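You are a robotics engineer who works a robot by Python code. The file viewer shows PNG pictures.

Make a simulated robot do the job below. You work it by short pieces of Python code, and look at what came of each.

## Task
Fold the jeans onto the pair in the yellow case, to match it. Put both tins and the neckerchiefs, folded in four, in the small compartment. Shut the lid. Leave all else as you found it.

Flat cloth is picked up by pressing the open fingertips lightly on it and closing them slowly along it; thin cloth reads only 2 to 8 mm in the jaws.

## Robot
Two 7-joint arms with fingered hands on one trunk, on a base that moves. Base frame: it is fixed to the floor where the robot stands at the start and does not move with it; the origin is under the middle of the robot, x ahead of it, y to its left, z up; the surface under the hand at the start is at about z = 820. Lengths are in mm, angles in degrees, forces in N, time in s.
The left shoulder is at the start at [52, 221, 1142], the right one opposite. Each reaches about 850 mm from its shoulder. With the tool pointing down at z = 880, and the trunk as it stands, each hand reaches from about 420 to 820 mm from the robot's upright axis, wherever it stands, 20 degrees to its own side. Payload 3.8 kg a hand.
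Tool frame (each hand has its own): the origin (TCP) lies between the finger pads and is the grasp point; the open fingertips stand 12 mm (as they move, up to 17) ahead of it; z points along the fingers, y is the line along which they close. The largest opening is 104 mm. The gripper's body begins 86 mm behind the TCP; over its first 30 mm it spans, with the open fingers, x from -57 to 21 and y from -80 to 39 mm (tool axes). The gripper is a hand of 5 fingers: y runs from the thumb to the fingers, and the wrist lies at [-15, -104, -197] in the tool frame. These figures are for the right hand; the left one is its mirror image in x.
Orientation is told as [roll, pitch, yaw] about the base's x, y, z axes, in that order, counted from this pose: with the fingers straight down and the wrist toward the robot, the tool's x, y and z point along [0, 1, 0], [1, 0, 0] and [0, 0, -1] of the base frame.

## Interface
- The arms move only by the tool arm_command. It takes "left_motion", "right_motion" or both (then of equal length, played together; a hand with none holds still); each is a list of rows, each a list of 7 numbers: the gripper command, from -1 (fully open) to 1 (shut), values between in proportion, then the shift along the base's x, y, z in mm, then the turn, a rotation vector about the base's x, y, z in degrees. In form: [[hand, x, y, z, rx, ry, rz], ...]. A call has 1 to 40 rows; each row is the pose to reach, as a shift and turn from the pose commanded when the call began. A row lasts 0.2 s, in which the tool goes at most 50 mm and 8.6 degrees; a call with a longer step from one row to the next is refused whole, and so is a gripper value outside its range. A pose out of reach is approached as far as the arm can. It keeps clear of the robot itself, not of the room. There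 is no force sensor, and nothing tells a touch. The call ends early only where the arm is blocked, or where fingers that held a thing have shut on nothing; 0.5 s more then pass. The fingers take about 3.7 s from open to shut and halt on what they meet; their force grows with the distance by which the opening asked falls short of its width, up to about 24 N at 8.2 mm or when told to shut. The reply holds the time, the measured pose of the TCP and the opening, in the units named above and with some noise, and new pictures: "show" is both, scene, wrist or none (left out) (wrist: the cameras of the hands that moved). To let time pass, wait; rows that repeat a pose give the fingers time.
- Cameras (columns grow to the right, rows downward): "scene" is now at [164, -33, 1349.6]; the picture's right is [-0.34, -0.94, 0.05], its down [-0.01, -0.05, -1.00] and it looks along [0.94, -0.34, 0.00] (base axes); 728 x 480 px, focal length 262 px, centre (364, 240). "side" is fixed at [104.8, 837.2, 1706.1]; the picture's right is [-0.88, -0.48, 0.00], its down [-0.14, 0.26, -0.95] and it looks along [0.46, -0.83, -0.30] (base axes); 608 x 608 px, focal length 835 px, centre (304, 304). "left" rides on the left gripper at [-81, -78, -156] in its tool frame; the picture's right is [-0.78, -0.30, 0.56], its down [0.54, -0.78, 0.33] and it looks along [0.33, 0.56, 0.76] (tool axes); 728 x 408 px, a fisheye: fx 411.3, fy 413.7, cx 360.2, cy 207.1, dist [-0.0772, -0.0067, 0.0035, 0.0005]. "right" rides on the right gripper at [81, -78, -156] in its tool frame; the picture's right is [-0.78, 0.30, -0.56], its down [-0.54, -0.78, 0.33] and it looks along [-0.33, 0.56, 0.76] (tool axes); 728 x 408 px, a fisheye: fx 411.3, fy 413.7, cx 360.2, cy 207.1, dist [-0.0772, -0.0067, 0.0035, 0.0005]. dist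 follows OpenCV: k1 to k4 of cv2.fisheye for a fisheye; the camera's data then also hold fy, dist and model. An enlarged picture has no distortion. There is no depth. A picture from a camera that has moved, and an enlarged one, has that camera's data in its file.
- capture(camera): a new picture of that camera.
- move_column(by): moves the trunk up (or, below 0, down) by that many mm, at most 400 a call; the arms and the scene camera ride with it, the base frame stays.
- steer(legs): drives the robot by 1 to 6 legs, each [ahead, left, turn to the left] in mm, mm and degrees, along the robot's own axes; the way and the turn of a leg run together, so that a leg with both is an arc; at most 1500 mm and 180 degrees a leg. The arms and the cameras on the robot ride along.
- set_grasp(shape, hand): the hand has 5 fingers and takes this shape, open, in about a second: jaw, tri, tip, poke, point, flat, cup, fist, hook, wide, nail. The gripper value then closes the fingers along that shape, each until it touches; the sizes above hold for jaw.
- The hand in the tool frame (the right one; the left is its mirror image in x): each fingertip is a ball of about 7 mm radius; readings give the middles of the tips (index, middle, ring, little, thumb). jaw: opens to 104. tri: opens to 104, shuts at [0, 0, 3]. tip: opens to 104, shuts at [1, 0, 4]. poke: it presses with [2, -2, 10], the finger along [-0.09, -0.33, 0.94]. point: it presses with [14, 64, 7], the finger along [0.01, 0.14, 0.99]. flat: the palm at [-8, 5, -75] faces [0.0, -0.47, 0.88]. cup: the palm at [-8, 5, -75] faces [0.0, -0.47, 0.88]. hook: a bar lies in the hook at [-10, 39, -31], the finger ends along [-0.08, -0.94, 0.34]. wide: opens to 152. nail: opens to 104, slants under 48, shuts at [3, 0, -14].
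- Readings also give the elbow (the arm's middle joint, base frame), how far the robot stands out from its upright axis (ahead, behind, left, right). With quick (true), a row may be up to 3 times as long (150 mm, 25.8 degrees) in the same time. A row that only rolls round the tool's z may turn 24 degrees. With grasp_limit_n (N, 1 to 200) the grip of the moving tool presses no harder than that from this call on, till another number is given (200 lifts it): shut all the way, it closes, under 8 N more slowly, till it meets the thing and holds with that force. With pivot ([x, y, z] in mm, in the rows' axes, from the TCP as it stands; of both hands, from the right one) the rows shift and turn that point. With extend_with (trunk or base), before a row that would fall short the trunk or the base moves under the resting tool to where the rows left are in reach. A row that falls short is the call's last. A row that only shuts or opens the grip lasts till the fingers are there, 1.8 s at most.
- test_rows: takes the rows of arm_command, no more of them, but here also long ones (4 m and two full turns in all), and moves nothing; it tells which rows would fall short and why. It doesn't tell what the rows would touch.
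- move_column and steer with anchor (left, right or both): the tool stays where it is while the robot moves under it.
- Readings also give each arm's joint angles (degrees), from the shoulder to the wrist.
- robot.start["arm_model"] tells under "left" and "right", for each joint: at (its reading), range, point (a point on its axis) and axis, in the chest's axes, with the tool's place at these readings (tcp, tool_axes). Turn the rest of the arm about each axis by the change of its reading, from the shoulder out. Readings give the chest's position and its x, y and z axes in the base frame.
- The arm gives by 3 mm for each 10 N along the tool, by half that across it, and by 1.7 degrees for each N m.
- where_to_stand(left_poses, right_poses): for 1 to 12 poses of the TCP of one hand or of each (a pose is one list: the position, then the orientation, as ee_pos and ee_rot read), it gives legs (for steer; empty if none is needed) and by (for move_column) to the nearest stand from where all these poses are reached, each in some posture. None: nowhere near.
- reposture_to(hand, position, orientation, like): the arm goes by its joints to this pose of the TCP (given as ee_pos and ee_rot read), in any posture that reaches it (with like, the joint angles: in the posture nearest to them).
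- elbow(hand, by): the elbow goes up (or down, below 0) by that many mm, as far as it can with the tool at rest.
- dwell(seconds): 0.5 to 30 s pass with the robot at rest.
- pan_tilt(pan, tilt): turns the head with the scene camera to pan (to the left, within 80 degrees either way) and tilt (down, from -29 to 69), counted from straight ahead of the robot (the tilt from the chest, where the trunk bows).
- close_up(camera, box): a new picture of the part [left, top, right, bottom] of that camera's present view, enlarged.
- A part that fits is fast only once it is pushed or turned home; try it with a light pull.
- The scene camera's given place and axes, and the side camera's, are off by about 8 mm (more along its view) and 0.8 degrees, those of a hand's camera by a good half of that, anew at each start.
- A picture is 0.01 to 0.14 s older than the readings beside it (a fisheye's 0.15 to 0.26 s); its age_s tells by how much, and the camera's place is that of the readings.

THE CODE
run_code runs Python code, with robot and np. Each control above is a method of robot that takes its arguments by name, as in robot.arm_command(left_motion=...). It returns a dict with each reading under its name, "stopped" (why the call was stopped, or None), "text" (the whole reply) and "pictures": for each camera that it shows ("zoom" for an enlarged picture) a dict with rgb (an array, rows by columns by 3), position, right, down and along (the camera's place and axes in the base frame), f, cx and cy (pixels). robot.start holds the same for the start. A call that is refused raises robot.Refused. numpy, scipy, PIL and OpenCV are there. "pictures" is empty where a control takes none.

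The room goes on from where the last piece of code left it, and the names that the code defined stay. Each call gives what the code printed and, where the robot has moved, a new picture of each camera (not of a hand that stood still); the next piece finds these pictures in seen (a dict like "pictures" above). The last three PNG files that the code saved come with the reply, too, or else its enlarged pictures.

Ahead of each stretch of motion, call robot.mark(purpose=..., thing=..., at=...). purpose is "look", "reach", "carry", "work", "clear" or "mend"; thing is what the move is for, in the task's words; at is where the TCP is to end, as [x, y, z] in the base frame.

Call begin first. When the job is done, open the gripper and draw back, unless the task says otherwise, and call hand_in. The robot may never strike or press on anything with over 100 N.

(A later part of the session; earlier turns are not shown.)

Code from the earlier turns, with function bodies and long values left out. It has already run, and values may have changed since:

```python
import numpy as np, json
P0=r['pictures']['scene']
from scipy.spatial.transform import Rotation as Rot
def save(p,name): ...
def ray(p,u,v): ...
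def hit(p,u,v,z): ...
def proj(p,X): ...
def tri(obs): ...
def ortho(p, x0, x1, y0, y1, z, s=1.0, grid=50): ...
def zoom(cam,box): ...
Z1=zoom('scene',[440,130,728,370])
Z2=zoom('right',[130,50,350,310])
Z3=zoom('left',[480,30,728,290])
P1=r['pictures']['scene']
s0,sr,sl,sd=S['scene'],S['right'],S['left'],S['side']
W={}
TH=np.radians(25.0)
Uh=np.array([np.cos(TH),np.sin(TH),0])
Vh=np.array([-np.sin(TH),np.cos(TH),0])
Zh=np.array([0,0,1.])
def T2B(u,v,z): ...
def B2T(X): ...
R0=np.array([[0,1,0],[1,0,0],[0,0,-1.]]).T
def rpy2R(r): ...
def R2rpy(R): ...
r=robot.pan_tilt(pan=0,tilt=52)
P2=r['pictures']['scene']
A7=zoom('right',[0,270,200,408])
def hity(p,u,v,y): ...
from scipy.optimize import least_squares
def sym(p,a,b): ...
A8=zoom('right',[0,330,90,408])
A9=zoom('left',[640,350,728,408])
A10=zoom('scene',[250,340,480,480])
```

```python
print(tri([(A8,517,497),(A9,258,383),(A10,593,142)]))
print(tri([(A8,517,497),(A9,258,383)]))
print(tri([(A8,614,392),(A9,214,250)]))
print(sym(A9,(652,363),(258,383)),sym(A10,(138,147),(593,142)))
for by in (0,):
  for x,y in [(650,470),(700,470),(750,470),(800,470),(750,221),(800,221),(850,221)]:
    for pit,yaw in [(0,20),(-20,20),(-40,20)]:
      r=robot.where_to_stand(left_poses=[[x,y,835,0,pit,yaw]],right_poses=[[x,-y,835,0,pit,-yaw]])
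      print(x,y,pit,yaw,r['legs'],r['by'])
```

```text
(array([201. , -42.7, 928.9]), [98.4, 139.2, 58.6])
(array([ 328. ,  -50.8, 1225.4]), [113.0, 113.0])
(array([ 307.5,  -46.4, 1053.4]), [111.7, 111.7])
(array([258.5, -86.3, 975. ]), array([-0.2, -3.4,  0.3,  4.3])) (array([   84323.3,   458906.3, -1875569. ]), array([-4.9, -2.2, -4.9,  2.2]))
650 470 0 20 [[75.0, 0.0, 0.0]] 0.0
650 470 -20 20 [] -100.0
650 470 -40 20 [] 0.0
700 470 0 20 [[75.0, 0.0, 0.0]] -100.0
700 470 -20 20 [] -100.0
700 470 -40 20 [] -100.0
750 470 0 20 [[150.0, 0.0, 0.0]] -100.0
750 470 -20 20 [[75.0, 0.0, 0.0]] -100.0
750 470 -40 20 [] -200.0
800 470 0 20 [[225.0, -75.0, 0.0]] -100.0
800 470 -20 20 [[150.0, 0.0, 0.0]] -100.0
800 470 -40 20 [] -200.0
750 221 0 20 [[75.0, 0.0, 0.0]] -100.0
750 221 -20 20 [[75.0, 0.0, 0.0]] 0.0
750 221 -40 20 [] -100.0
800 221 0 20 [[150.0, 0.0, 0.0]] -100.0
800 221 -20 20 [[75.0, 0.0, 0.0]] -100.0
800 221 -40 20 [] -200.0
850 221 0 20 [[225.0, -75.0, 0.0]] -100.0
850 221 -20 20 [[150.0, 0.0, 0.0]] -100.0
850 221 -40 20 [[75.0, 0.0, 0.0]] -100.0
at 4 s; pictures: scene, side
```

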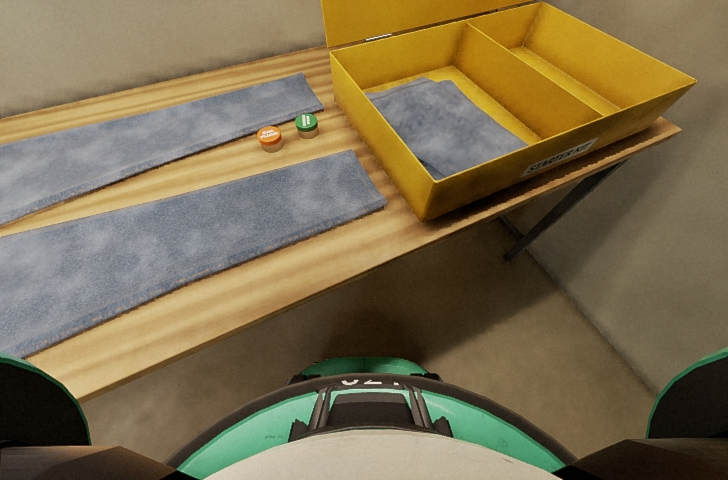

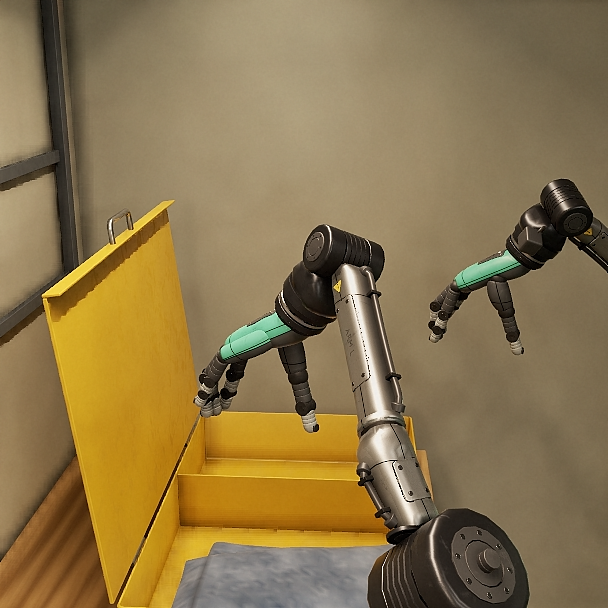

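```python
print(tri([(A8,517,497),(A9,652,363),(A10,593,142)]))
print(tri([(A8,517,497),(A9,652,363)]))
print(tri([(A9,258,383),(A10,138,147)]))
print(tri([(A8,614,392),(A9,447,217)]))
print(tri([(A8,215,288),(A9,214,250)]))
print(hity(A10,364,140,0), ray(A10,364,140), ray(A10,593,142))
```

```text
(array([ 163. , -129.6,  756.3]), [4.4, 5.3, 5.9])
(array([ 167.5, -131.4,  770.8]), [3.1, 3.1])
(array([162. , 115. , 757.4]), [2.3, 2.3])
(array([ 173.5, -130.9,  538.3]), [3.0, 3.0])
(array([169.4, 105.4, 516.4]), [0.9, 0.9])
[ 137.8    0.  1303.9] [ 0. -0. -1.] [ 0.  -0.2 -1. ]
at 4 s; pictures: none, as the robot has not moved
```

```python
AM=robot.start['arm_model']
def fk(h,q,full=False):
    m=AM[h]; R=np.eye(3); t=np.zeros(3); pts=[]; axs=[]
    for i in range(7):
        p=np.array(m['point'][i]); a=np.array(m['axis'][i]); a=a/np.linalg.norm(a)
        pts.append(R@p+t); axs.append(R@a)
        Ri=Rot.from_rotvec(a*np.radians(q[i]-m['at'][i])).as_matrix()
        t=R@(p-Ri@p)+t; R=R@Ri
    P=R@np.array(m['tcp'])+t; Rt=R@np.array(m['tool_axes']).T
    return (P,Rt,np.array(pts),np.array(axs)) if full else (P,Rt)
def ik(h,P,Rt,chest,q0,iters=150,marg=3):
    cp,cR=chest
    Pc=cR.T@(np.array(P)-cp); Rc=cR.T@Rt
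    rg=np.array(AM[h]['range']); lo=rg[:,0]+marg; hi=rg[:,1]-marg
    q=np.clip(np.array(q0,float),lo,hi)
    for it in range(iters):
        p,R,pts,axs=fk(h,q,True)
        e=np.r_[Pc-p,300*Rot.from_matrix(Rc@R.T).as_rotvec()]
        if np.linalg.norm(e)<0.3: break
        J=np.vstack([np.cross(axs,p-pts).T,300*axs.T])
        for _ in range(3):
            dq=np.degrees(J.T@np.linalg.solve(J@J.T+200*np.eye(6),e))
            bad=((q<=lo)&(dq<0))|((q>=hi)&(dq>0))
            if not bad.any(): break
            J[:,bad]=0
        q=np.clip(q+dq*min(1,12/max(1e-9,np.abs(dq).max())),lo,hi)
    return q,np.linalg.norm(e)
def chest_of(r): return np.array(r['chest position']),np.array(r['chest axes']).T
print(np.array(robot.start['chest axes']))
m=AM['left']
for e in (2,5,10,20,30,40,64):
    q=list(m['at']);q[3]=e
    p,R,pts,axs=fk('left',q,True); print(e,np.linalg.norm(pts[5]-pts[1]))
print(R.T@(pts[5]-p))
cp=np.array(robot.start['chest position']);cA=np.array(robot.start['chest axes'])
print(cp+cA.T@np.array(m['tcp']),cp+cA@np.array(m['tcp']))
for x in (740,760,780,800,840):
    r=robot.test_rows(left_motion=[[-1,x-560,240-103,835-1314,0,0,0]]); print(x,r['text'])
```

```text
[[ 1.   0.  -0.1]
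 [ 0.   1.   0. ]
 [ 0.1  0.   1. ]]
2 620.9543184532707
5 622.0100191649999
10 622.8251245804374
20 620.9110719026232
30 614.2873804189699
40 603.0049820446195
64 557.5129737336296
[  15.1 -104.4 -197.3]
[ 559.6  103.5 1314. ] [ 488.   103.5 1465.3]
740 every row is in reach
left fingertips at the last pose, as now bent (base frame): [[798.0, 234.0, 832.0], [799.0, 251.0, 831.0], [800.0, 268.0, 835.0], [797.0, 283.0, 854.0], [681.0, 240.0, 833.0]]
760 every row is in reach
left fingertips at the last pose, as now bent (base frame): [[818.0, 234.0, 832.0], [819.0, 251.0, 831.0], [820.0, 268.0, 835.0], [817.0, 283.0, 854.0], [701.0, 240.0, 833.0]]
780 left hand would fall short: row 1 (row 1: the arm is stretched; short by 19.0 mm and 0.0 degrees; the last pose is in reach with the trunk moved by -150.0 mm; with extend_with the robot looks for a place from which the rows are in reach)
left fingertips at the last pose, as now bent (base frame): [[838.0, 234.0, 832.0], [839.0, 251.0, 831.0], [840.0, 268.0, 835.0], [837.0, 283.0, 854.0], [721.0, 240.0, 833.0]]
800 left hand would fall short: row 1 (row 1: the arm is stretched; short by 53.0 mm and 0.0 degrees; the last pose is in reach with the trunk moved by -200.0 mm; with extend_with the robot looks for a place from which the rows are in reach)
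left fingertips at the last pose, as now bent (base frame): [[858.0, 234.0, 832.0], [859.0, 251.0, 831.0], [860.0, 268.0, 835.0], [857.0, 283.0, 854.0], [741.0, 240.0, 833.0]]
840 left hand would fall short: row 1 (row 1: the arm is stretched; short by 122.0 mm and 0.0 degrees; the last pose is in reach with the trunk moved by -150.0 mm; with extend_with the robot looks for a place from which the rows are in reach)
left fingertips at the last pose, as now bent (base frame): [[898.0, 234.0, 832.0], [899.0, 251.0, 831.0], [900.0, 268.0, 835.0], [897.0, 283.0, 854.0], [781.0, 240.0, 833.0]]
at 4 s; pictures: scene, side
```

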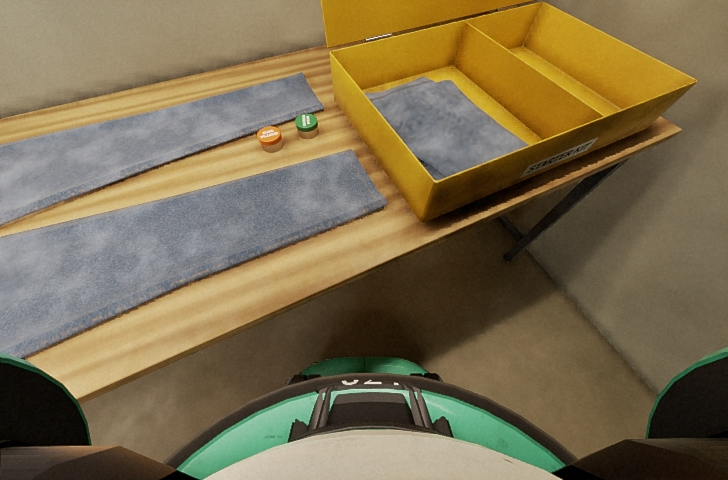

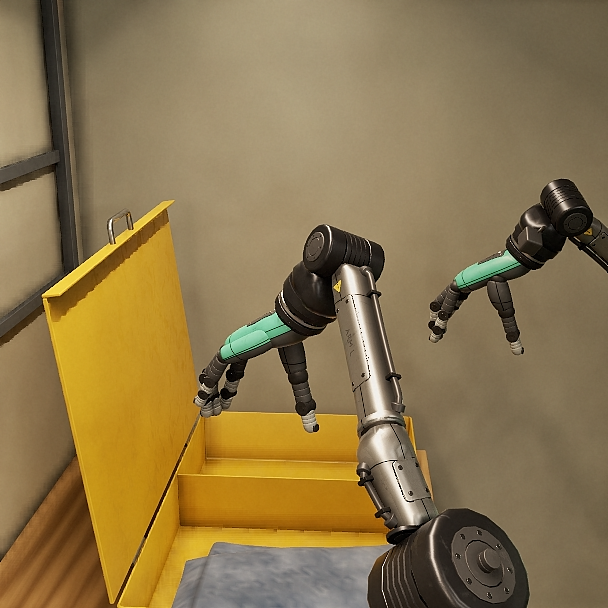

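```python
import re
for x in (770,790,810,820,830,850,860,880,900,920,940,960):
    r=robot.test_rows(left_motion=[[-1,x-560,240-103,835-1314,0,0,0]]); print(x,r['text'].split('\n')[0][60:230])
```

```text
770 
790 ed; short by 36.0 mm and 0.0 degrees; the last pose is in reach with the trunk moved by -150.0 mm; with extend_with the robot looks for a place from which the rows are in
810 ed; short by 70.0 mm and 0.0 degrees; the last pose is in reach with the trunk moved by -100.0 mm; with extend_with the robot looks for a place from which the rows are in
820 ed; short by 88.0 mm and 0.0 degrees; the last pose is in reach with the trunk moved by -100.0 mm; with extend_with the robot looks for a place from which the rows are in
830 ed; short by 105.0 mm and 0.0 degrees; the last pose is in reach with the trunk moved by -150.0 mm; with extend_with the robot looks for a place from which the rows are i
850 ed; short by 138.0 mm and 0.0 degrees; the last pose is in reach with the trunk moved by -200.0 mm; with extend_with the robot looks for a place from which the rows are i
860 ed; short by 155.0 mm and 0.0 degrees; no clear posture reaches the last pose from here; it does with the base 100.0 mm ahead and 0.0 to the left and the trunk moved by -
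880 ed; short by 187.0 mm and 0.0 degrees; no clear posture reaches the last pose from here; it does with the base 100.0 mm ahead and 0.0 to the left and the trunk moved by -
900 ed; short by 219.0 mm and 0.0 degrees; no clear posture reaches the last pose from here; it does with the base 200.0 mm ahead and 0.0 to the left; with extend_with the ro
920 ed; short by 248.0 mm and 0.0 degrees; no clear posture reaches the last pose from here; it does with the base 200.0 mm ahead and 0.0 to the left; with extend_with the ro
940 ed; short by 277.0 mm and 0.0 degrees; no clear posture reaches the last pose from here; it does with the base 200.0 mm ahead and 0.0 to the left and the trunk moved by -
960 ed; short by 307.0 mm and 0.0 degrees; no clear posture reaches the last pose from here; it does with the base 200.0 mm ahead and 0.0 to the left and the trunk moved by -
at 4 s; pictures: scene, side
```

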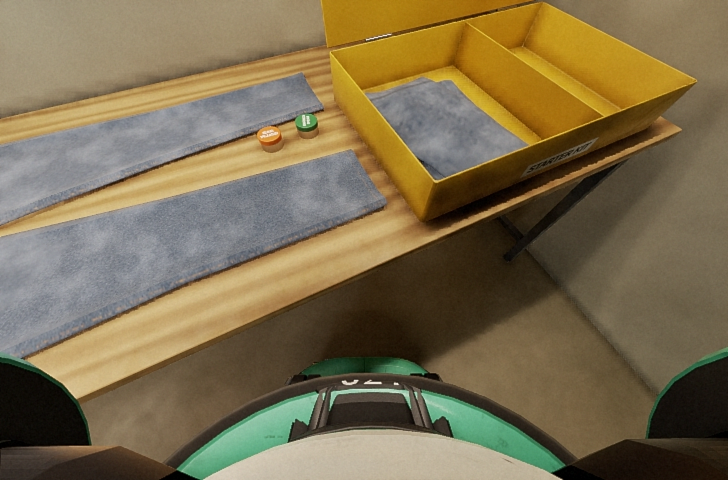

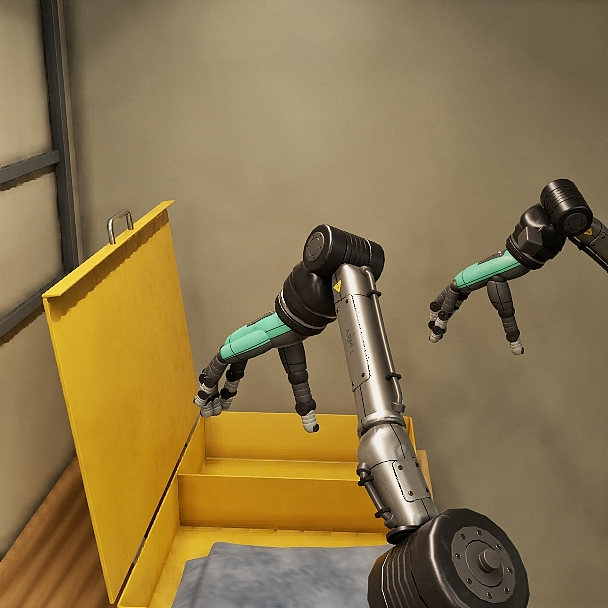

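```python
LAST={'r':r}
def state():
    r=robot.capture(camera='scene'); LAST['r']=r; return r
def base_T(r):
    x,y,h=r['robot x, y, heading']; t=B2T([x,y,0]); return np.array([t[0],t[1],h-25.0])
def drive(u,v,hd=0,**kw):
    r=state(); x,y,h=r['robot x, y, heading']
    D=(T2B(u,v,0)-np.array([x,y,0]))[:2]; a=np.radians(h)
    D=np.array([[np.cos(a),np.sin(a)],[-np.sin(a),np.cos(a)]])@D
    ph=np.radians(hd+25-h)
    if abs(ph)>1e-3:
        M=np.array([[np.sin(ph),-(1-np.cos(ph))],[1-np.cos(ph),np.sin(ph)]])/ph; D=np.linalg.solve(M,D)
    r=robot.steer(legs=[[float(D[0]),float(D[1]),float(np.degrees(ph))]],**kw); LAST['r']=r
    print('base T',base_T(r),'stopped',r['stopped']); return r
def orthoT(p,u0,u1,v0,v1,z,s=1.0,grid=50):
    q=dict(p)
    for k in('position','right','down','along'): q[k]=B2T(p[k])
    return ortho(q,u0,u1,v0,v1,z,s,grid)
print(list(state().keys()))
robot.mark(purpose="reach", thing="jeans", at=[float(a) for a in T2B(600,365,1314)])
r=drive(40,260,0)
P3=r['pictures']['scene']
print(r['text'])
save(orthoT(P3,250,1100,-400,1300,830,0.8),'o1.png')
```

```text
['stopped', 'text', 'taken', 'pictures']
Traceback (most recent call last):
  File "code15", line 22, in <module>
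    r=drive(40,260,0)
  File "code15", line 8, in drive
    r=state(); x,y,h=r['robot x, y, heading']
                     ~^^^^^^^^^^^^^^^^^^^^^^^
KeyError: 'robot x, y, heading'
at 4 s; pictures: none, as the robot has not moved
```

```python
LAST['r']=robot.start
def state(): return LAST['r']
r=drive(40,260,0)
P3=r['pictures']['scene']
print(r['text'])
save(orthoT(P3,250,1100,-400,1300,830,0.8),'o1.png')
```

```text
base T [ 35.3 267.6  -0.1] stopped None
time: 7.0
left_ee_pos: [385.6, 589.5, 1313.8]
left_ee_rot: [0.0, 0.0, 24.9]
left_width: 103.8
left_shape: jaw
left_fingertips: [[-6.0, 59.1, 3.3], [11.0, 59.3, 3.8], [27.8, 59.9, -0.6], [43.9, 56.8, -19.5], [0.6, -58.8, 2.2]]
left_joint angles: [135.6, 23.2, -80.7, 64.5, 86.1, -98.5, 41.0]
left_elbow: [37.9, 655.0, 1315.1]
right_ee_pos: [411.7, 214.8, 1314.9]
right_ee_rot: [0.1, -0.4, 25.1]
right_width: 103.8
right_shape: jaw
right_fingertips: [[6.5, 57.8, 3.6], [-11.3, 59.1, 4.3], [-27.7, 58.6, -0.3], [-42.9, 56.0, -19.6], [0.0, -58.6, 1.9]]
right_joint angles: [154.8, 56.7, -92.9, 96.4, -78.0, 101.5, -139.5]
right_elbow: [251.0, -81.2, 1295.1]
trunk travel left (down, up): [-221.0, 236.0]
robot x, y, heading: [-81.1, 257.4, 24.9]
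stands out: [640.0, 390.0, 380.0, 520.0]
chest position: [-67.3, 265.0, 1147.8]
chest axes: [[0.8972, 0.4167, -0.1462], [-0.4212, 0.907, 0.0005], [0.1328, 0.0612, 0.9893]]
head pan, tilt: [-0.1, 51.9]
at 7 s; pictures: scene, right, left, side, o1.png
```

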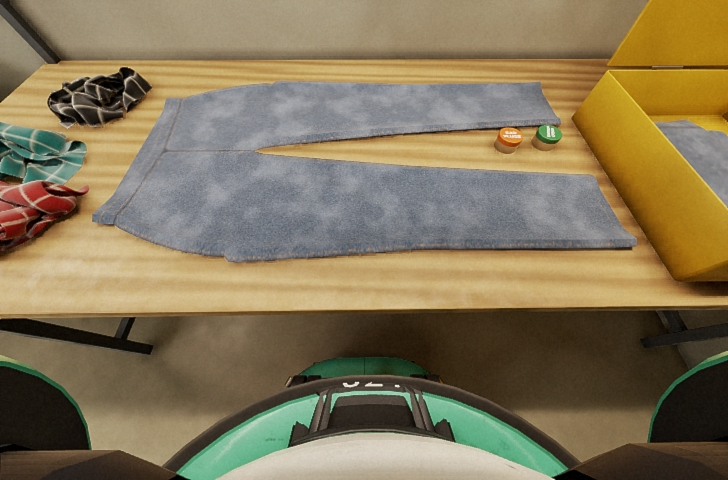

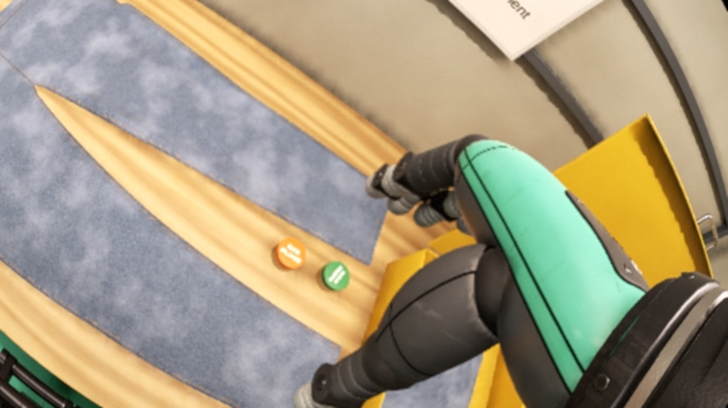

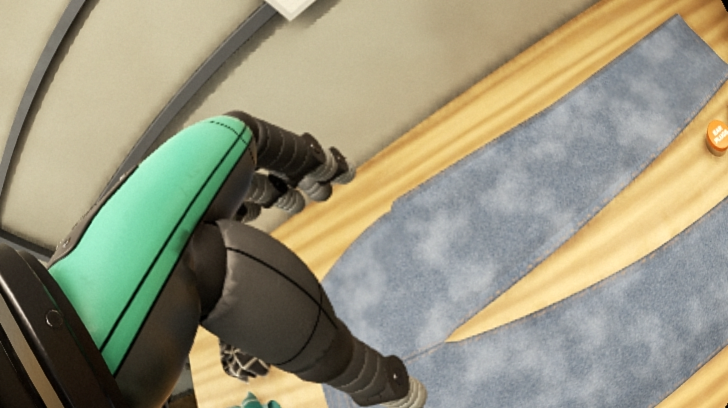

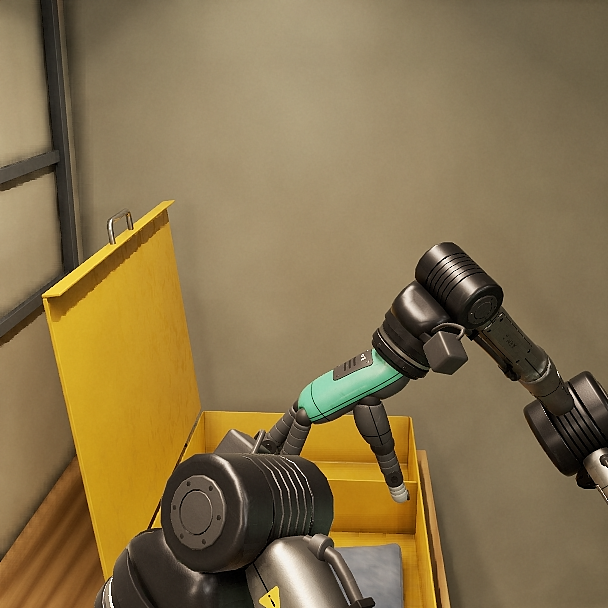

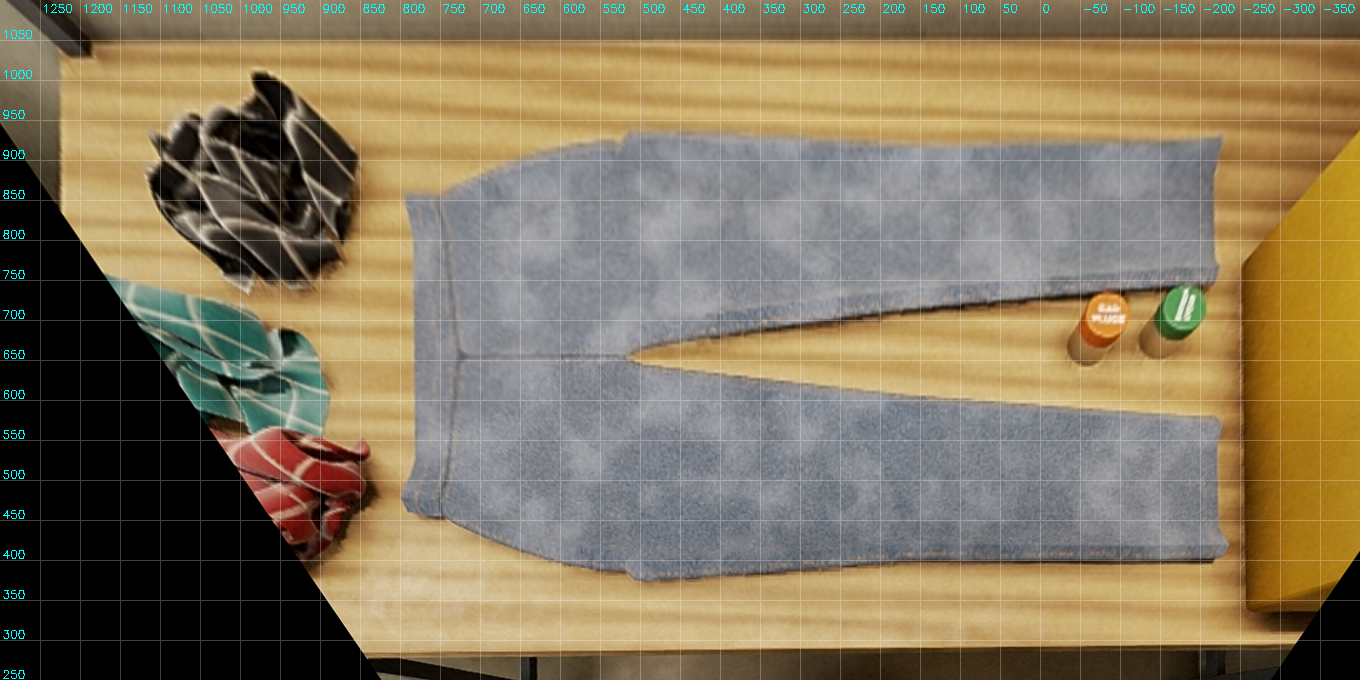

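```python
R3,L3=seen['right'],seen['left']
pts['rimBL']+= [(P2,330.5,52),(P3,609,70)]
pts['rimFL']+= [(P2,434,181),(P1,None,None)]; pts['rimFL']=[o for o in pts['rimFL'] if o[1] is not None]
pts['divB']+= [(P2,467.5,23)]
pts['rimFR']+= [(P2,697,82)]
pts['rimBR']+= [(P2,542,2)]
pts['orange']+= [(P2,269,132.5),(P3,510.5,133.5),(R3,289,253)]
pts['green']+= [(P2,306.5,120),(P3,549,131),(R3,336,275)]
pts['hemNearOut']+= [(P2,386.5,203),(P3,637,241)]
pts['hemNearIn']+= [(P2,353,151),(P3,594,176)]
pts['hemFarIn']+= [(P2,324,108),(P3,560,121),(R3,370,264)]
pts['hemFarOut']+= [(P2,303,73),(P3,541,82),(L3,678,15)]
pts['crotch']=[(P3,256,150),(P0,174,245),(P1,262,329),(R3,35,85),(L3,446,342)]
pts['hipFar']=[(P3,275,81),(L3,396,199)]
pts['modelWaistR']+= [(P2,423,77),(P0,556,199)]
pts['modelFarR']+= [(P2,449,80),(P0,592,208)]
pts['lidTR']+=[(R3,648,114)]
pts['lidTL']+=[]
camname={}
for p in (P0,P1,P2,P3,s0,Z1): camname[id(p)]='scene'
for p in (sr,R3,Z2): camname[id(p)]='right'
for p in (sl,L3,Z3): camname[id(p)]='left'
camname[id(sd)]='side'
CAL={k:np.zeros(6) for k in('scene','left','right','side')}
def camR(p):
    M=np.array([p['right'],p['down'],p['along']],float).T
    return M
MOUNT={}
def fix(p,name,ref=None,c=None):
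    # ref: an unzoomed picture of the same moment (for the camera's own axes)
    c=CAL[name] if c is None else c
    Rm=camR(ref if ref is not None else p)
    dR=Rm@Rot.from_rotvec(np.radians(c[3:])).as_matrix()@np.linalg.inv(Rm)
    q=dict(p); q['position']=np.array(p['position'])+Rm@c[:3]
    for k in('right','down','along'): q[k]=dR@np.array(p[k])
    return q
REF={id(Z2):sr,id(Z3):sl}
def bundle(pts):
    names=list(pts); X0=np.array([tri(pts[k])[0] for k in names]); cams=list(CAL)
    def f(x):
        c={k:x[6*i:6*i+6] for i,k in enumerate(cams)}; X=x[24:].reshape(-1,3); res=[]; cache={}
        for j,k in enumerate(names):
            for p,u,v in pts[k]:
                if id(p) not in cache: n=camname[id(p)]; cache[id(p)]=fix(p,n,REF.get(id(p)),c[n])
                q=cache[id(p)]
                sig=1.0*max(1,p['f']/500)
                res+=list((proj(q,X[j])[0]-[u,v])/sig)
        for k in cams:
            s=(5,5,8,.6,.6,.6) if k in('scene','side') else (3,3,4,.4,.4,.4)
            res+=list(c[k]/s)
        return np.array(res)
    s=least_squares(f,np.r_[np.concatenate([CAL[k] for k in cams]),X0.ravel()],loss='soft_l1')
    for i,k in enumerate(cams): CAL[k]=s.x[6*i:6*i+6]
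    print('rms',np.sqrt(np.mean(s.fun**2)))
    return {k:s.x[24:].reshape(-1,3)[j] for j,k in enumerate(names)}
W=bundle(pts)
with np.printoptions(precision=2): print(CAL)
for k in W: print(k,B2T(W[k]))
B1=zoom('scene',[80,130,280,270]); save(B1,'b1.png')
B2=zoom('scene',[480,70,660,260]); save(B2,'b2.png')
B3=zoom('scene',[0,55,190,265]); save(B3,'b3.png')
```

```text
Traceback (most recent call last):
  File "code17", line 3, in <module>
    pts['rimBL']+= [(P2,330.5,52),(P3,609,70)]
    ~~~^^^^^^^^^
IndexError: only integers, slices (`:`), ellipsis (`...`), numpy.newaxis (`None`) and integer or boolean arrays are valid indices
at 7 s; pictures: none, as the robot has not moved
```

```python
OBS={
'rimBL':[(P0,465,166),(s0,212,411),(sl,465,161),(sr,169,20),(sd,118,605),(P2,330.5,52),(P3,609,70)],
'rimFL':[(P0,566,318),(sl,697,331),(sr,111,287),(P2,434,181)],
'divB':[(P0,618,155),(s0,343,363),(sr,354,81),(sd,178,476),(P2,467.5,23)],
'rimBR':[(s0,394,342),(sr,452,115),(sd,200,412),(P2,542,2)],
'rimFR':[(s0,518,391),(sd,411,417),(P2,697,82)],
'lidTL':[(s0,212,212),(sd,43,295)],
'lidTR':[(s0,388,229),(sd,173,201),(R3,648,114)],
'handle':[(s0,323,210),(sd,120,213)],
'orange':[(P0,391.5,219.5),(P1,479,343.5),(sl,455,319),(sr,51,78),(P2,269,132.5),(P3,510.5,133.5),(R3,289,253)],
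'green':[(P0,427,216.5),(P1,524.5,345.5),(sl,487,268),(sr,94,82),(P2,306.5,120),(P3,549,131),(R3,336,275)],
'hemNearOut':[(P0,493,319),(sl,649,337),(sr,92,247),(P2,386.5,203),(P3,637,241)],
'hemNearIn':[(P0,465,251),(sl,567,273),(sr,109,146),(P1,582,404),(P2,353,151),(P3,594,176)],
'hemFarIn':[(P0,445,207),(sl,485,216),(sr,134,66),(P1,548,337),(P2,324,108),(P3,560,121),(R3,370,264)],
'hemFarOut':[(P0,434,176),(sl,415,170),(sr,156,7),(P1,528,296),(P2,303,73),(P3,541,82),(L3,678,15)],
'modelWaistL':[(Z2,253,116),(Z3,62,431)],
'modelWaistR':[(Z2,497,193),(Z3,155,309),(P2,423,77),(P0,556,199)],
'modelFoldR':[(Z2,581,648),(Z3,707,347)],
'modelFoldL':[(Z2,222,620),(Z3,484,588)],
'modelFarR':[(Z2,565,258),(Z3,225,273),(P2,449,80),(P0,592,208)],
'floorBL':[(Z2,629,210),(Z3,190,222),(P2,454,66)],
'crotch':[(P3,256,150),(P0,174,245),(P1,262,329),(R3,35,85),(L3,446,342)],
'hipFar':[(P3,275,81),(L3,396,199)],
}
camname={}
for p in (P0,P1,P2,P3,s0,Z1): camname[id(p)]='scene'
for p in (sr,R3,Z2): camname[id(p)]='right'
for p in (sl,L3,Z3): camname[id(p)]='left'
camname[id(sd)]='side'
CAL={k:np.zeros(6) for k in('scene','left','right','side')}
def camR(p): return np.array([p['right'],p['down'],p['along']],float).T
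def fix(p,name,ref=None,c=None):
    c=CAL[name] if c is None else c
    Rm=camR(ref if ref is not None else p)
    dR=Rm@Rot.from_rotvec(np.radians(c[3:])).as_matrix()@np.linalg.inv(Rm)
    q=dict(p); q['position']=np.array(p['position'])+Rm@c[:3]
    for k in('right','down','along'): q[k]=dR@np.array(p[k])
    return q
REF={id(Z2):sr,id(Z3):sl}
def bundle(obs):
    names=list(obs); X0=np.array([tri(obs[k])[0] for k in names]); cams=list(CAL)
    def f(x):
        c={k:x[6*i:6*i+6] for i,k in enumerate(cams)}; X=x[24:].reshape(-1,3); res=[]; cache={}
        for j,k in enumerate(names):
            for p,u,v in obs[k]:
                if id(p) not in cache: n=camname[id(p)]; cache[id(p)]=fix(p,n,REF.get(id(p)),c[n])
                q=cache[id(p)]
                sig=1.0*max(1,p['f']/500)
                res+=list((proj(q,X[j])[0]-[u,v])/sig)
        for k in cams:
            s=(5,5,8,.6,.6,.6) if k in('scene','side') else (3,3,4,.4,.4,.4)
            res+=list(c[k]/s)
        return np.array(res)
    s=least_squares(f,np.r_[np.concatenate([CAL[k] for k in cams]),X0.ravel()],loss='soft_l1',x_scale='jac',max_nfev=30)
    for i,k in enumerate(cams): CAL[k]=s.x[6*i:6*i+6]
    print('rms',np.sqrt(np.mean(s.fun**2)))
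    return {k:s.x[24:].reshape(-1,3)[j] for j,k in enumerate(names)}
W=bundle(OBS)
with np.printoptions(precision=2): print(CAL)
for k in W: print(k,B2T(W[k]))
B1=zoom('scene',[80,130,280,270]); save(B1,'b1.png')
B2=zoom('scene',[480,70,660,260]); save(B2,'b2.png')
B3=zoom('scene',[0,55,190,265]); save(B3,'b3.png')
```

```text
rms 13.640837832308497
{'scene': array([  0.67,   4.84, -15.49,   0.2 ,   0.26,   0.35]), 'left': array([-4.02, -0.05,  2.56, -0.39, -0.34, -0.04]), 'right': array([-2.21, -1.41,  0.15, -0.3 ,  0.01, -0.04]), 'side': array([-0.31, -1.82,  4.6 ,  0.33, -0.05, -0.41])}
rimBL [ 781.4 -283.8  942.8]
rimFL [ 325.9 -281.4  947.6]
divB [ 781.8 -681.4  935.1]
rimBR [ 796.3 -971.4  934.1]
rimFR [ 327.9 -948.1  942.5]
lidTL [ 850.6 -281.  1402.9]
lidTR [ 814.  -895.8 1402.8]
handle [ 842.8 -610.4 1445.7]
orange [674.4 -77.9 857.6]
green [ 684.7 -172.4  855. ]
hemNearOut [ 394.8 -239.5  837. ]
hemNearIn [ 572.3 -240.9  833.6]
hemFarIn [ 754.4 -241.2  830.1]
hemFarOut [ 922.7 -241.3  839.7]
modelWaistL [ 740.6 -354.2  846.3]
modelWaistR [ 740.9 -542.5  845.1]
modelFoldR [ 365.9 -599.5  875.8]
modelFoldL [ 370.1 -376.9  861. ]
modelFarR [ 696.2 -606.5  844.6]
floorBL [ 782.4 -681.   827. ]
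crotch [664.8 520.5 825.1]
hipFar [959.3 507.4 824.7]
at 7 s; pictures: b1.png, b2.png, b3.png
```

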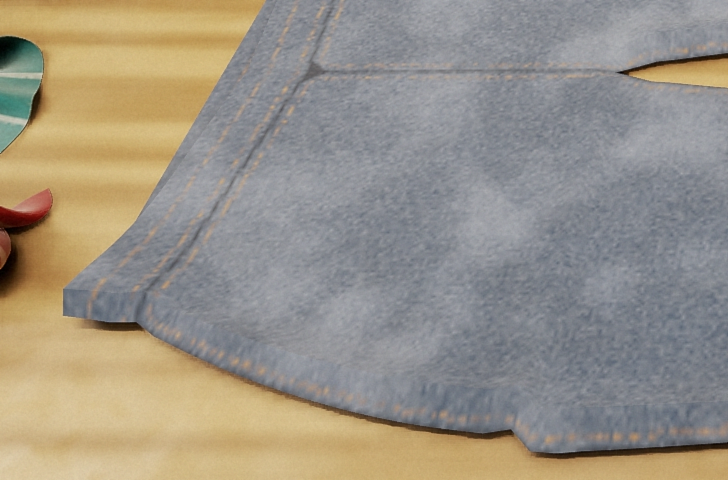

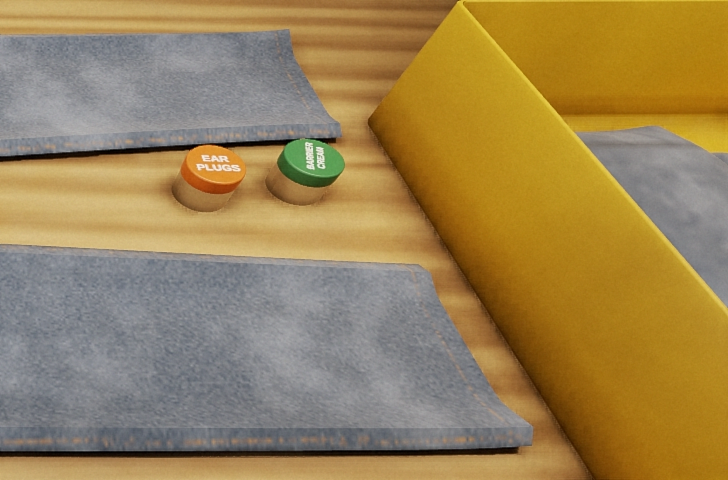

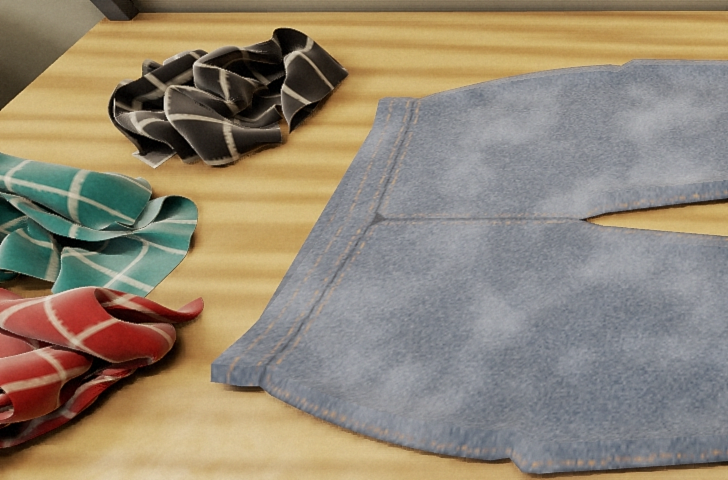

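```python
nm={id(P0):'P0',id(P1):'P1',id(P2):'P2',id(P3):'P3',id(s0):'s0',id(sr):'sr',id(sl):'sl',id(sd):'sd',id(R3):'R3',id(L3):'L3',id(Z2):'Z2',id(Z3):'Z3'}
def resid(obs,W):
    for k in obs:
        print(k,' '.join('%s(%.1f,%.1f)'%(nm.get(id(p),'?'),*(proj(fix(p,camname[id(p)],REF.get(id(p))),W[k])[0]-[u,v])) for p,u,v in obs[k]))
resid(OBS,W)
```

```text
rimBL P0(0.6,-0.8) s0(0.7,0.2) sl(-0.5,-0.4) sr(-0.7,1.7) sd(0.4,-0.5) P2(-0.2,-0.2) P3(-0.9,-0.0)
rimFL P0(-1.1,0.1) sl(10.8,-0.3) sr(-0.6,-0.9) P2(1.9,0.3)
divB P0(0.4,3.1) s0(1.1,0.0) sr(-0.1,-1.0) sd(0.1,-2.2) P2(-1.6,0.1)
rimBR s0(0.4,-0.5) sr(-0.3,-0.2) sd(-0.2,-1.7) P2(0.0,0.7)
rimFR s0(0.7,-1.5) sd(1.9,2.0) P2(-0.5,-0.4)
lidTL s0(0.1,-0.1) sd(-0.1,0.1)
lidTR s0(-3.7,-0.4) sd(3.4,6.3) R3(66.0,185.4)
handle s0(-0.0,0.1) sd(-0.0,-0.2)
orange P0(-0.4,0.5) P1(-0.3,-0.3) sl(0.1,-0.1) sr(-0.4,-0.7) P2(-0.4,1.4) P3(0.9,1.4) R3(2.8,-0.3)
green P0(-0.1,-0.3) P1(-0.5,0.5) sl(0.0,-0.2) sr(-0.5,-1.1) P2(-0.2,1.1) P3(0.9,1.6) R3(1.1,-0.1)
hemNearOut P0(-0.4,-1.2) sl(-1.0,-1.4) sr(-0.9,2.1) P2(0.2,-0.4) P3(0.2,3.8)
hemNearIn P0(-0.5,-0.1) sl(0.2,0.2) sr(0.8,1.3) P1(0.2,0.7) P2(-1.4,-2.1) P3(-0.4,-1.3)
hemFarIn P0(0.6,0.0) sl(-0.4,-0.6) sr(-0.3,0.4) P1(-0.6,0.1) P2(-0.2,-0.8) P3(0.8,1.6) R3(-0.4,-0.2)
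hemFarOut P0(-0.2,-0.8) sl(1.7,0.1) sr(0.5,0.4) P1(0.5,-0.0) P2(-0.3,-0.8) P3(-0.8,-0.5) L3(-0.6,0.8)
modelWaistL Z2(-0.4,-0.9) Z3(0.6,-0.0)
modelWaistR Z2(-0.6,1.2) Z3(-1.2,0.1) P2(0.9,-0.0) P0(1.9,-0.1)
modelFoldR Z2(-1.6,-8.2) Z3(0.3,0.1)
modelFoldL Z2(4.5,-1.2) Z3(-0.0,2.9)
modelFarR Z2(0.8,2.5) Z3(-0.9,0.8) P2(2.7,-0.3) P0(0.4,-0.8)
floorBL Z2(-0.8,2.5) Z3(-0.3,-0.4) P2(-0.2,-0.4)
crotch P3(-0.5,0.7) P0(-2.4,-0.9) P1(0.2,0.8) R3(-0.2,-0.1) L3(0.7,-1.7)
hipFar P3(4.6,0.0) L3(-0.7,0.4)
at 7 s; pictures: none, as the robot has not moved
```

```python
OBS['lidTR']=OBS['lidTR'][:2]; OBS['lidTL'].append((R3,648,114))
OBS['rimFL']=[o for o in OBS['rimFL'] if o[0] is not sl]
for k in('hipFar','modelFoldR'): OBS.pop(k)
W=bundle(OBS)
with np.printoptions(precision=2): print(CAL)
for k in W: print(k,B2T(W[k]))
P3f=fix(P3,'scene')
save(orthoT(P3f,250,1100,-400,1300,833,0.8),'o1.png')
print([B2T(hit(P3f,u,v,820)) for u,v in [(5,316),(364,310),(720,307),(60,61),(600,60)]])
robot.mark(purpose="reach", thing="jeans", at=[386,590,1184])
r=robot.move_column(by=-130); LAST['r']=r
print(r['text'])
```

```text
rms 0.8166523891658375
{'scene': array([  1.04,   4.48, -15.03,   0.36,   0.05,   0.25]), 'left': array([-1.5 ,  1.34,  6.88, -0.1 , -0.87, -0.21]), 'right': array([ 2.12, -4.72,  4.62, -0.1 , -0.32, -0.24]), 'side': array([ 0.28, -0.02,  3.04,  0.38, -0.08,  0.13])}
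rimBL [ 786.1 -283.2  943.1]
rimFL [ 330.5 -284.6  944. ]
divB [ 784.6 -678.4  937.7]
rimBR [ 797.1 -963.1  938.8]
rimFR [ 333.6 -956.5  939. ]
lidTL [ 849.4 -279.3 1406.2]
lidTR [ 827.5 -931.1 1409.8]
handle [ 840.2 -605.1 1448.7]
orange [680.9 -76.9 855.7]
green [ 691.6 -171.8  853.3]
hemNearOut [ 400.8 -240.6  834.2]
hemNearIn [ 578.9 -241.2  831.1]
hemFarIn [ 761.6 -240.5  828.4]
hemFarOut [ 930.7 -239.8  838. ]
modelWaistL [ 752.5 -355.4  836.9]
modelWaistR [ 748.2 -542.2  843.8]
modelFoldL [ 377.5 -380.6  848.7]
modelFarR [ 704.2 -606.6  842.9]
floorBL [ 790.9 -680.6  825.8]
crotch [668.9 524.1 823.9]
[array([280.5, 865.3, 820. ]), array([286. , 267.1, 820. ]), array([ 286.5, -333.5,  820. ]), array([1095.9, 1240.6,  820. ]), array([1083.5, -496.5,  820. ])]
time: 9.1
left_ee_pos: [383.2, 588.4, 1186.6]
left_ee_rot: [-0.2, -0.1, 25.0]
left_width: 103.8
left_shape: jaw
left_fingertips: [[-6.0, 59.1, 3.3], [11.0, 59.3, 3.8], [27.8, 59.9, -0.6], [43.9, 56.8, -19.5], [0.6, -58.8, 2.2]]
left_joint angles: [137.5, 21.7, -55.9, 72.7, 71.0, -115.7, 44.1]
left_elbow: [107.1, 684.0, 1135.0]
right_ee_pos: [409.7, 213.9, 1187.4]
right_ee_rot: [0.0, -0.7, 24.9]
right_width: 103.8
right_shape: jaw
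right_fingertips: [[6.5, 57.8, 3.6], [-11.3, 59.1, 4.3], [-27.7, 58.6, -0.3], [-42.9, 56.0, -19.6], [0.0, -58.6, 1.9]]
right_joint angles: [155.8, 56.8, -70.4, 98.9, -80.5, 115.4, -135.0]
right_elbow: [316.1, -53.1, 1128.9]
trunk travel left (down, up): [-91.0, 366.0]
robot x, y, heading: [-81.2, 257.2, 24.9]
stands out: [640.0, 390.0, 390.0, 520.0]
chest position: [-17.6, 288.4, 1003.8]
chest axes: [[0.8535, 0.3962, -0.3384], [-0.421, 0.9071, 0.0], [0.3069, 0.1424, 0.941]]
head pan, tilt: [-0.1, 51.9]
at 9 s; pictures: scene, right, left, side, o1.png
```

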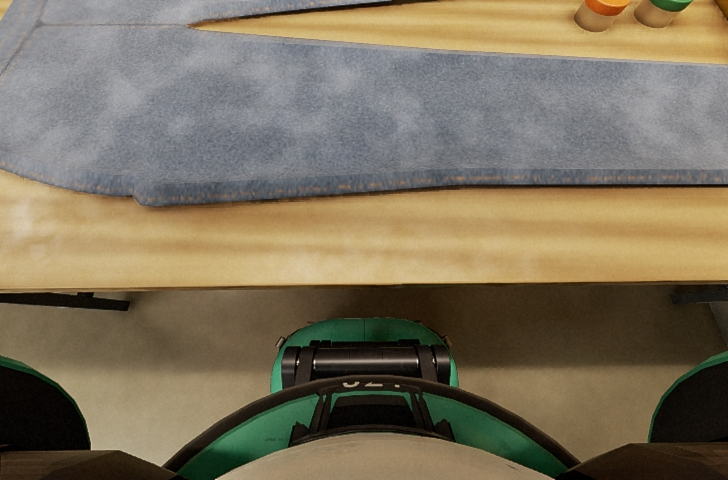

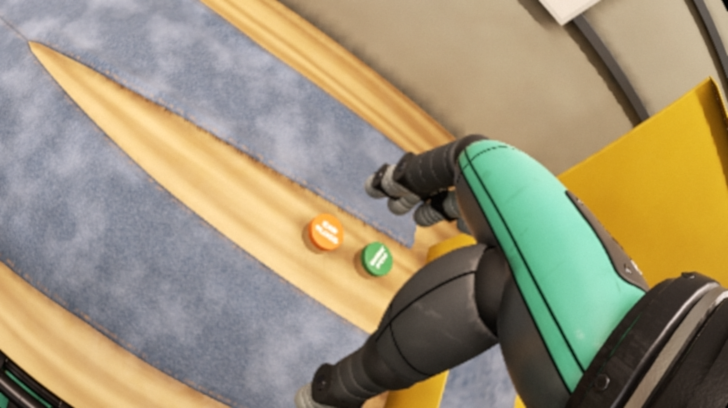

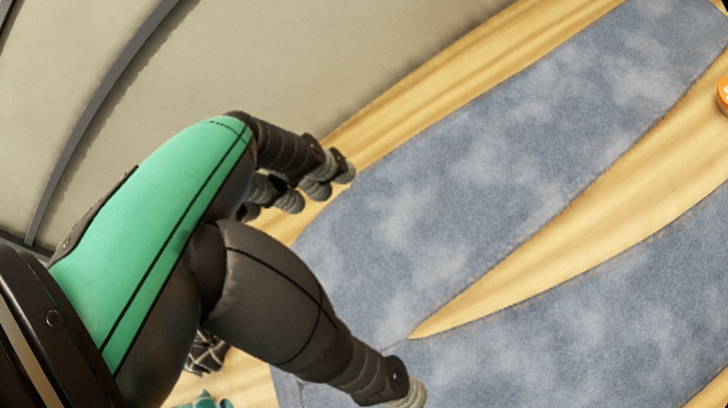

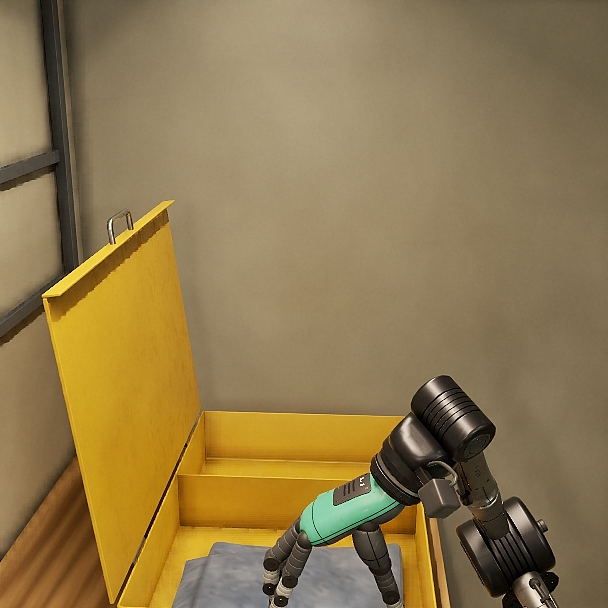

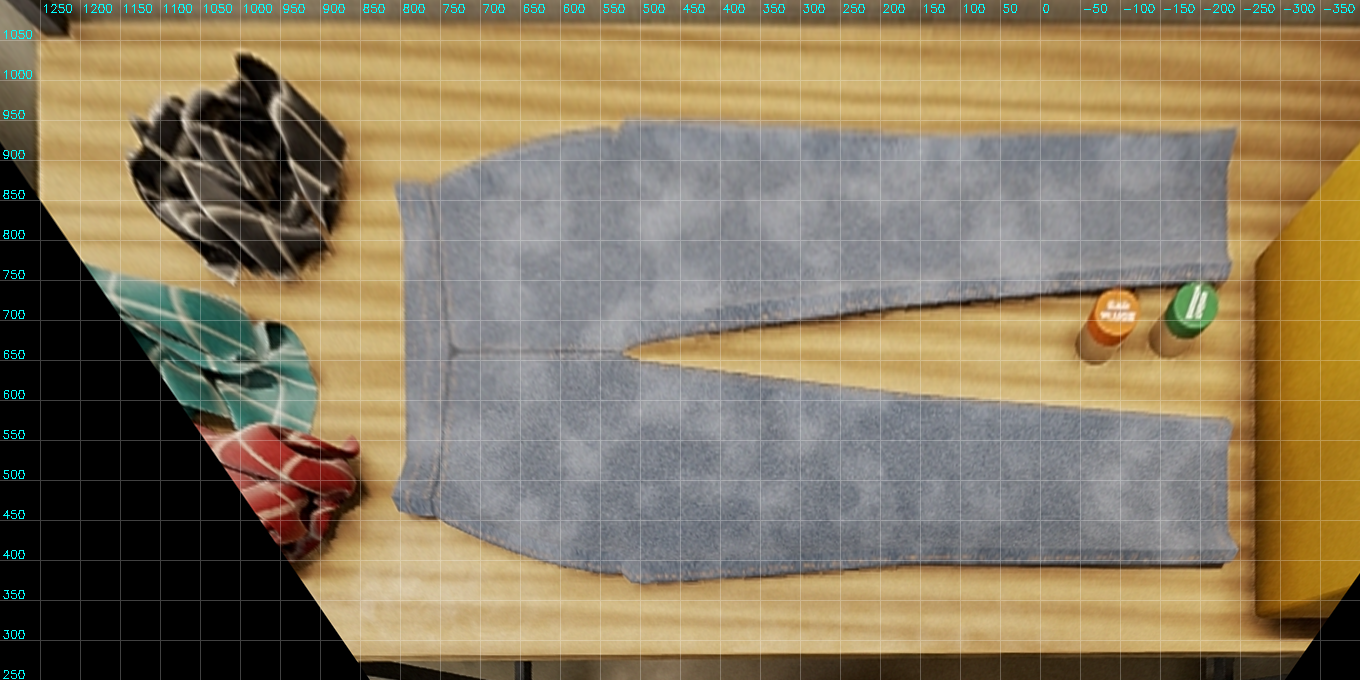

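```python
from scipy.interpolate import PchipInterpolator
RT=Rot.from_euler('z',25,degrees=True).as_matrix()
def RotT(rpy): return RT@rpy2R(rpy)          # tool rotation in base frame from table-frame rpy
def rpyT(R): return R2rpy(RT.T@R)
CMD={}
def meas(h,r=None):
    r=r or state(); return np.array(r[h+'_ee_pos'],float),rpy2R(r[h+'_ee_rot'])
GW={'left':104.,'right':104.}
def sync(hs=('left','right')):
    for h in hs: CMD[h]=meas(h)
sync()
def gcmd(w): return float(np.clip(1-2*w/104.,-1,1))
def plan(L=None,R=None,step=40,ang=7,ns=None,quick=False):
    """waypoints: (pos T or None, rpy T / matrix or None, width or None)"""
    Wp={h:w for h,w in(('left',L),('right',R)) if w is not None}
    n=len(next(iter(Wp.values()))); K={}
    for h,w in Wp.items():
        assert len(w)==n
        P=[CMD[h][0]];Rs=[CMD[h][1]];G=[GW[h]]
        for p,o,g in w:
            P.append(P[-1] if p is None else T2B(*p))
            Rs.append(Rs[-1] if o is None else (RotT(o) if np.ndim(o)==1 else o))
            G.append(G[-1] if g is None else g)
        K[h]=(np.array(P),Rs,np.array(G,float))
    steps=np.broadcast_to(step,(n,))
    N=[]
    for i in range(n):
        m=1
        for h,(P,Rs,G) in K.items():
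            m=max(m,np.linalg.norm(P[i+1]-P[i])/steps[i],np.degrees(Rot.from_matrix(Rs[i+1]@Rs[i].T).magnitude())/ang)
        N.append(int(np.ceil(m)) if ns is None or ns[i] is None else ns[i])
    lim=(148,25) if quick else (49.5,8.5)
    for _ in range(60):
        t=np.r_[0,np.cumsum(N)]; tt=np.arange(1,t[-1]+1); out={}; bad=set()
        for h,(P,Rs,G) in K.items():
            p=PchipInterpolator(t,P)(tt)
            rs=[]
            for k in tt:
                i=int(np.searchsorted(t,k)-1); s=(k-t[i])/N[i]
                rs.append(Rot.from_rotvec(s*Rot.from_matrix(Rs[i+1]@Rs[i].T).as_rotvec()).as_matrix()@Rs[i])
            g=np.interp(tt,t,G); out[h]=(p,rs,g)
            pp=np.vstack([P[0],p]); rr=[Rs[0]]+rs
            for k in tt:
                if np.linalg.norm(pp[k]-pp[k-1])>lim[0] or np.degrees(Rot.from_matrix(rr[k]@rr[k-1].T).magnitude())>lim[1]: bad.add(int(np.searchsorted(t,k)-1))
        if not bad: break
        for i in bad: N[i]+=1
    return out
def rows_of(out,a=0,b=None):
    kw={}
    for h,(p,rs,g) in out.items():
        kw[h+'_motion']=[[gcmd(g[k])]+[float(x) for x in p[k]-CMD[h][0]]+[float(x) for x in np.degrees(Rot.from_matrix(rs[k]@CMD[h][1].T).as_rotvec())] for k in range(a,len(g) if b is None else b)]
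    return kw
def report(r,hs=('left','right')):
    for h in hs:
        p,Rm=meas(h,r)
        print(h,'T',B2T(p),'rpy',rpyT(Rm),'err',B2T(p-CMD[h][0]),'w',r[h+'_width'],'elbow',B2T(r[h+'_elbow']),'q',np.round(r[h+'_joint angles']).astype(int))
def run(out,**kw):
    n=len(next(iter(out.values()))[2]); nc=int(np.ceil(n/40)); cut=np.linspace(0,n,nc+1).astype(int)
    for a,b in zip(cut[:-1],cut[1:]):
        r=robot.arm_command(**rows_of(out,a,b),**kw); LAST['r']=r
        for h,(p,rs,g) in out.items(): CMD[h]=(p[b-1].copy(),rs[b-1].copy()); GW[h]=float(g[b-1])
        if r['stopped']:
            print('STOPPED',r['stopped']); print(r['text'][:600]); report(r,out.keys()); sync(out.keys()); raise RuntimeError('stopped')
    print('t',r['time'],'rows',n); report(r,out.keys()); return r
def test(out):
    n=len(next(iter(out.values()))[2]); idx=np.unique(np.linspace(0,n-1,min(n,40)).round().astype(int))
    kw=rows_of(out); kw={k:[v[i] for i in idx] for k,v in kw.items()}
    r=robot.test_rows(**kw); s=' | '.join(l for l in r['text'].split('\n') if 'fingertips at' not in l); print('test',n,'rows:',s); return 'would fall short' not in s and 'refus' not in s
def go(L=None,R=None,step=40,ang=7,ns=None,check=True,**kw):
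    out=plan(L,R,step,ang,ns,kw.get('quick',False))
    if check and not test(out): raise RuntimeError('not in reach')
    return run(out,**kw)
def mark(purpose,thing,p): robot.mark(purpose=purpose,thing=thing,at=[float(a) for a in T2B(*p)])
def tipsT(h,r=None):
    r=r or state(); p,Rm=meas(h,r); return B2T(p+np.array(r[h+'_fingertips'])@Rm.T)
# chest model
def chest_model(ub,vb,hd,col):
    pit=np.radians(np.interp(col,[-221,-130,0,236],[27.7,19.78,8.42,0]))
    loc=np.array([-31+297*np.sin(pit),0,854+col+297*np.cos(pit)])
    Rz=Rot.from_euler('z',25+hd,degrees=True).as_matrix()
    return T2B(ub,vb,0)+Rz@loc,Rz@Rot.from_euler('y',pit).as_matrix()
print(chest_model(35.3,267.6,-.1,-130)[0],state()['chest position'])
def wdist(h,p,o,ch):
    Rm=RotT(o); w=T2B(*p)+Rm@np.array([15 if h=='left' else -15,-104.4,-197.3]); s=ch[0]+ch[1]@np.array([39.7,221 if h=='left' else -221,0]); return np.linalg.norm(w-s)
best=[]
for hd in range(0,13,2):
  for vb in range(170,290,10):
    ch=chest_model(95,vb,hd,-130)
    a=wdist('left',(866,715,836),(0,0,22),ch); b=wdist('right',(905,-185,836),(0,0,-12),ch)
    best.append((round(max(a,b)),hd,vb,round(a),round(b)))
print(sorted(best)[:8])
rr=robot.test_rows(left_motion=[[-1,0,0,-100,0,0,0]]); print(rr.keys())
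```

```text
[ -18.1  286.7 1003.5] [-17.6, 288.4, 1003.8]
[(620, 4, 240, 620, 619), (621, 6, 260, 620, 621), (622, 0, 210, 620, 622), (622, 2, 220, 622, 619), (622, 2, 230, 618, 622), (623, 4, 250, 617, 623), (623, 6, 250, 623, 617), (624, 0, 200, 624, 620)]
dict_keys(['stopped', 'text', 'every row is in reach', 'left fingertips at the last pose, as now bent (base frame)', 'pictures'])
at 9 s; pictures: scene, side
```

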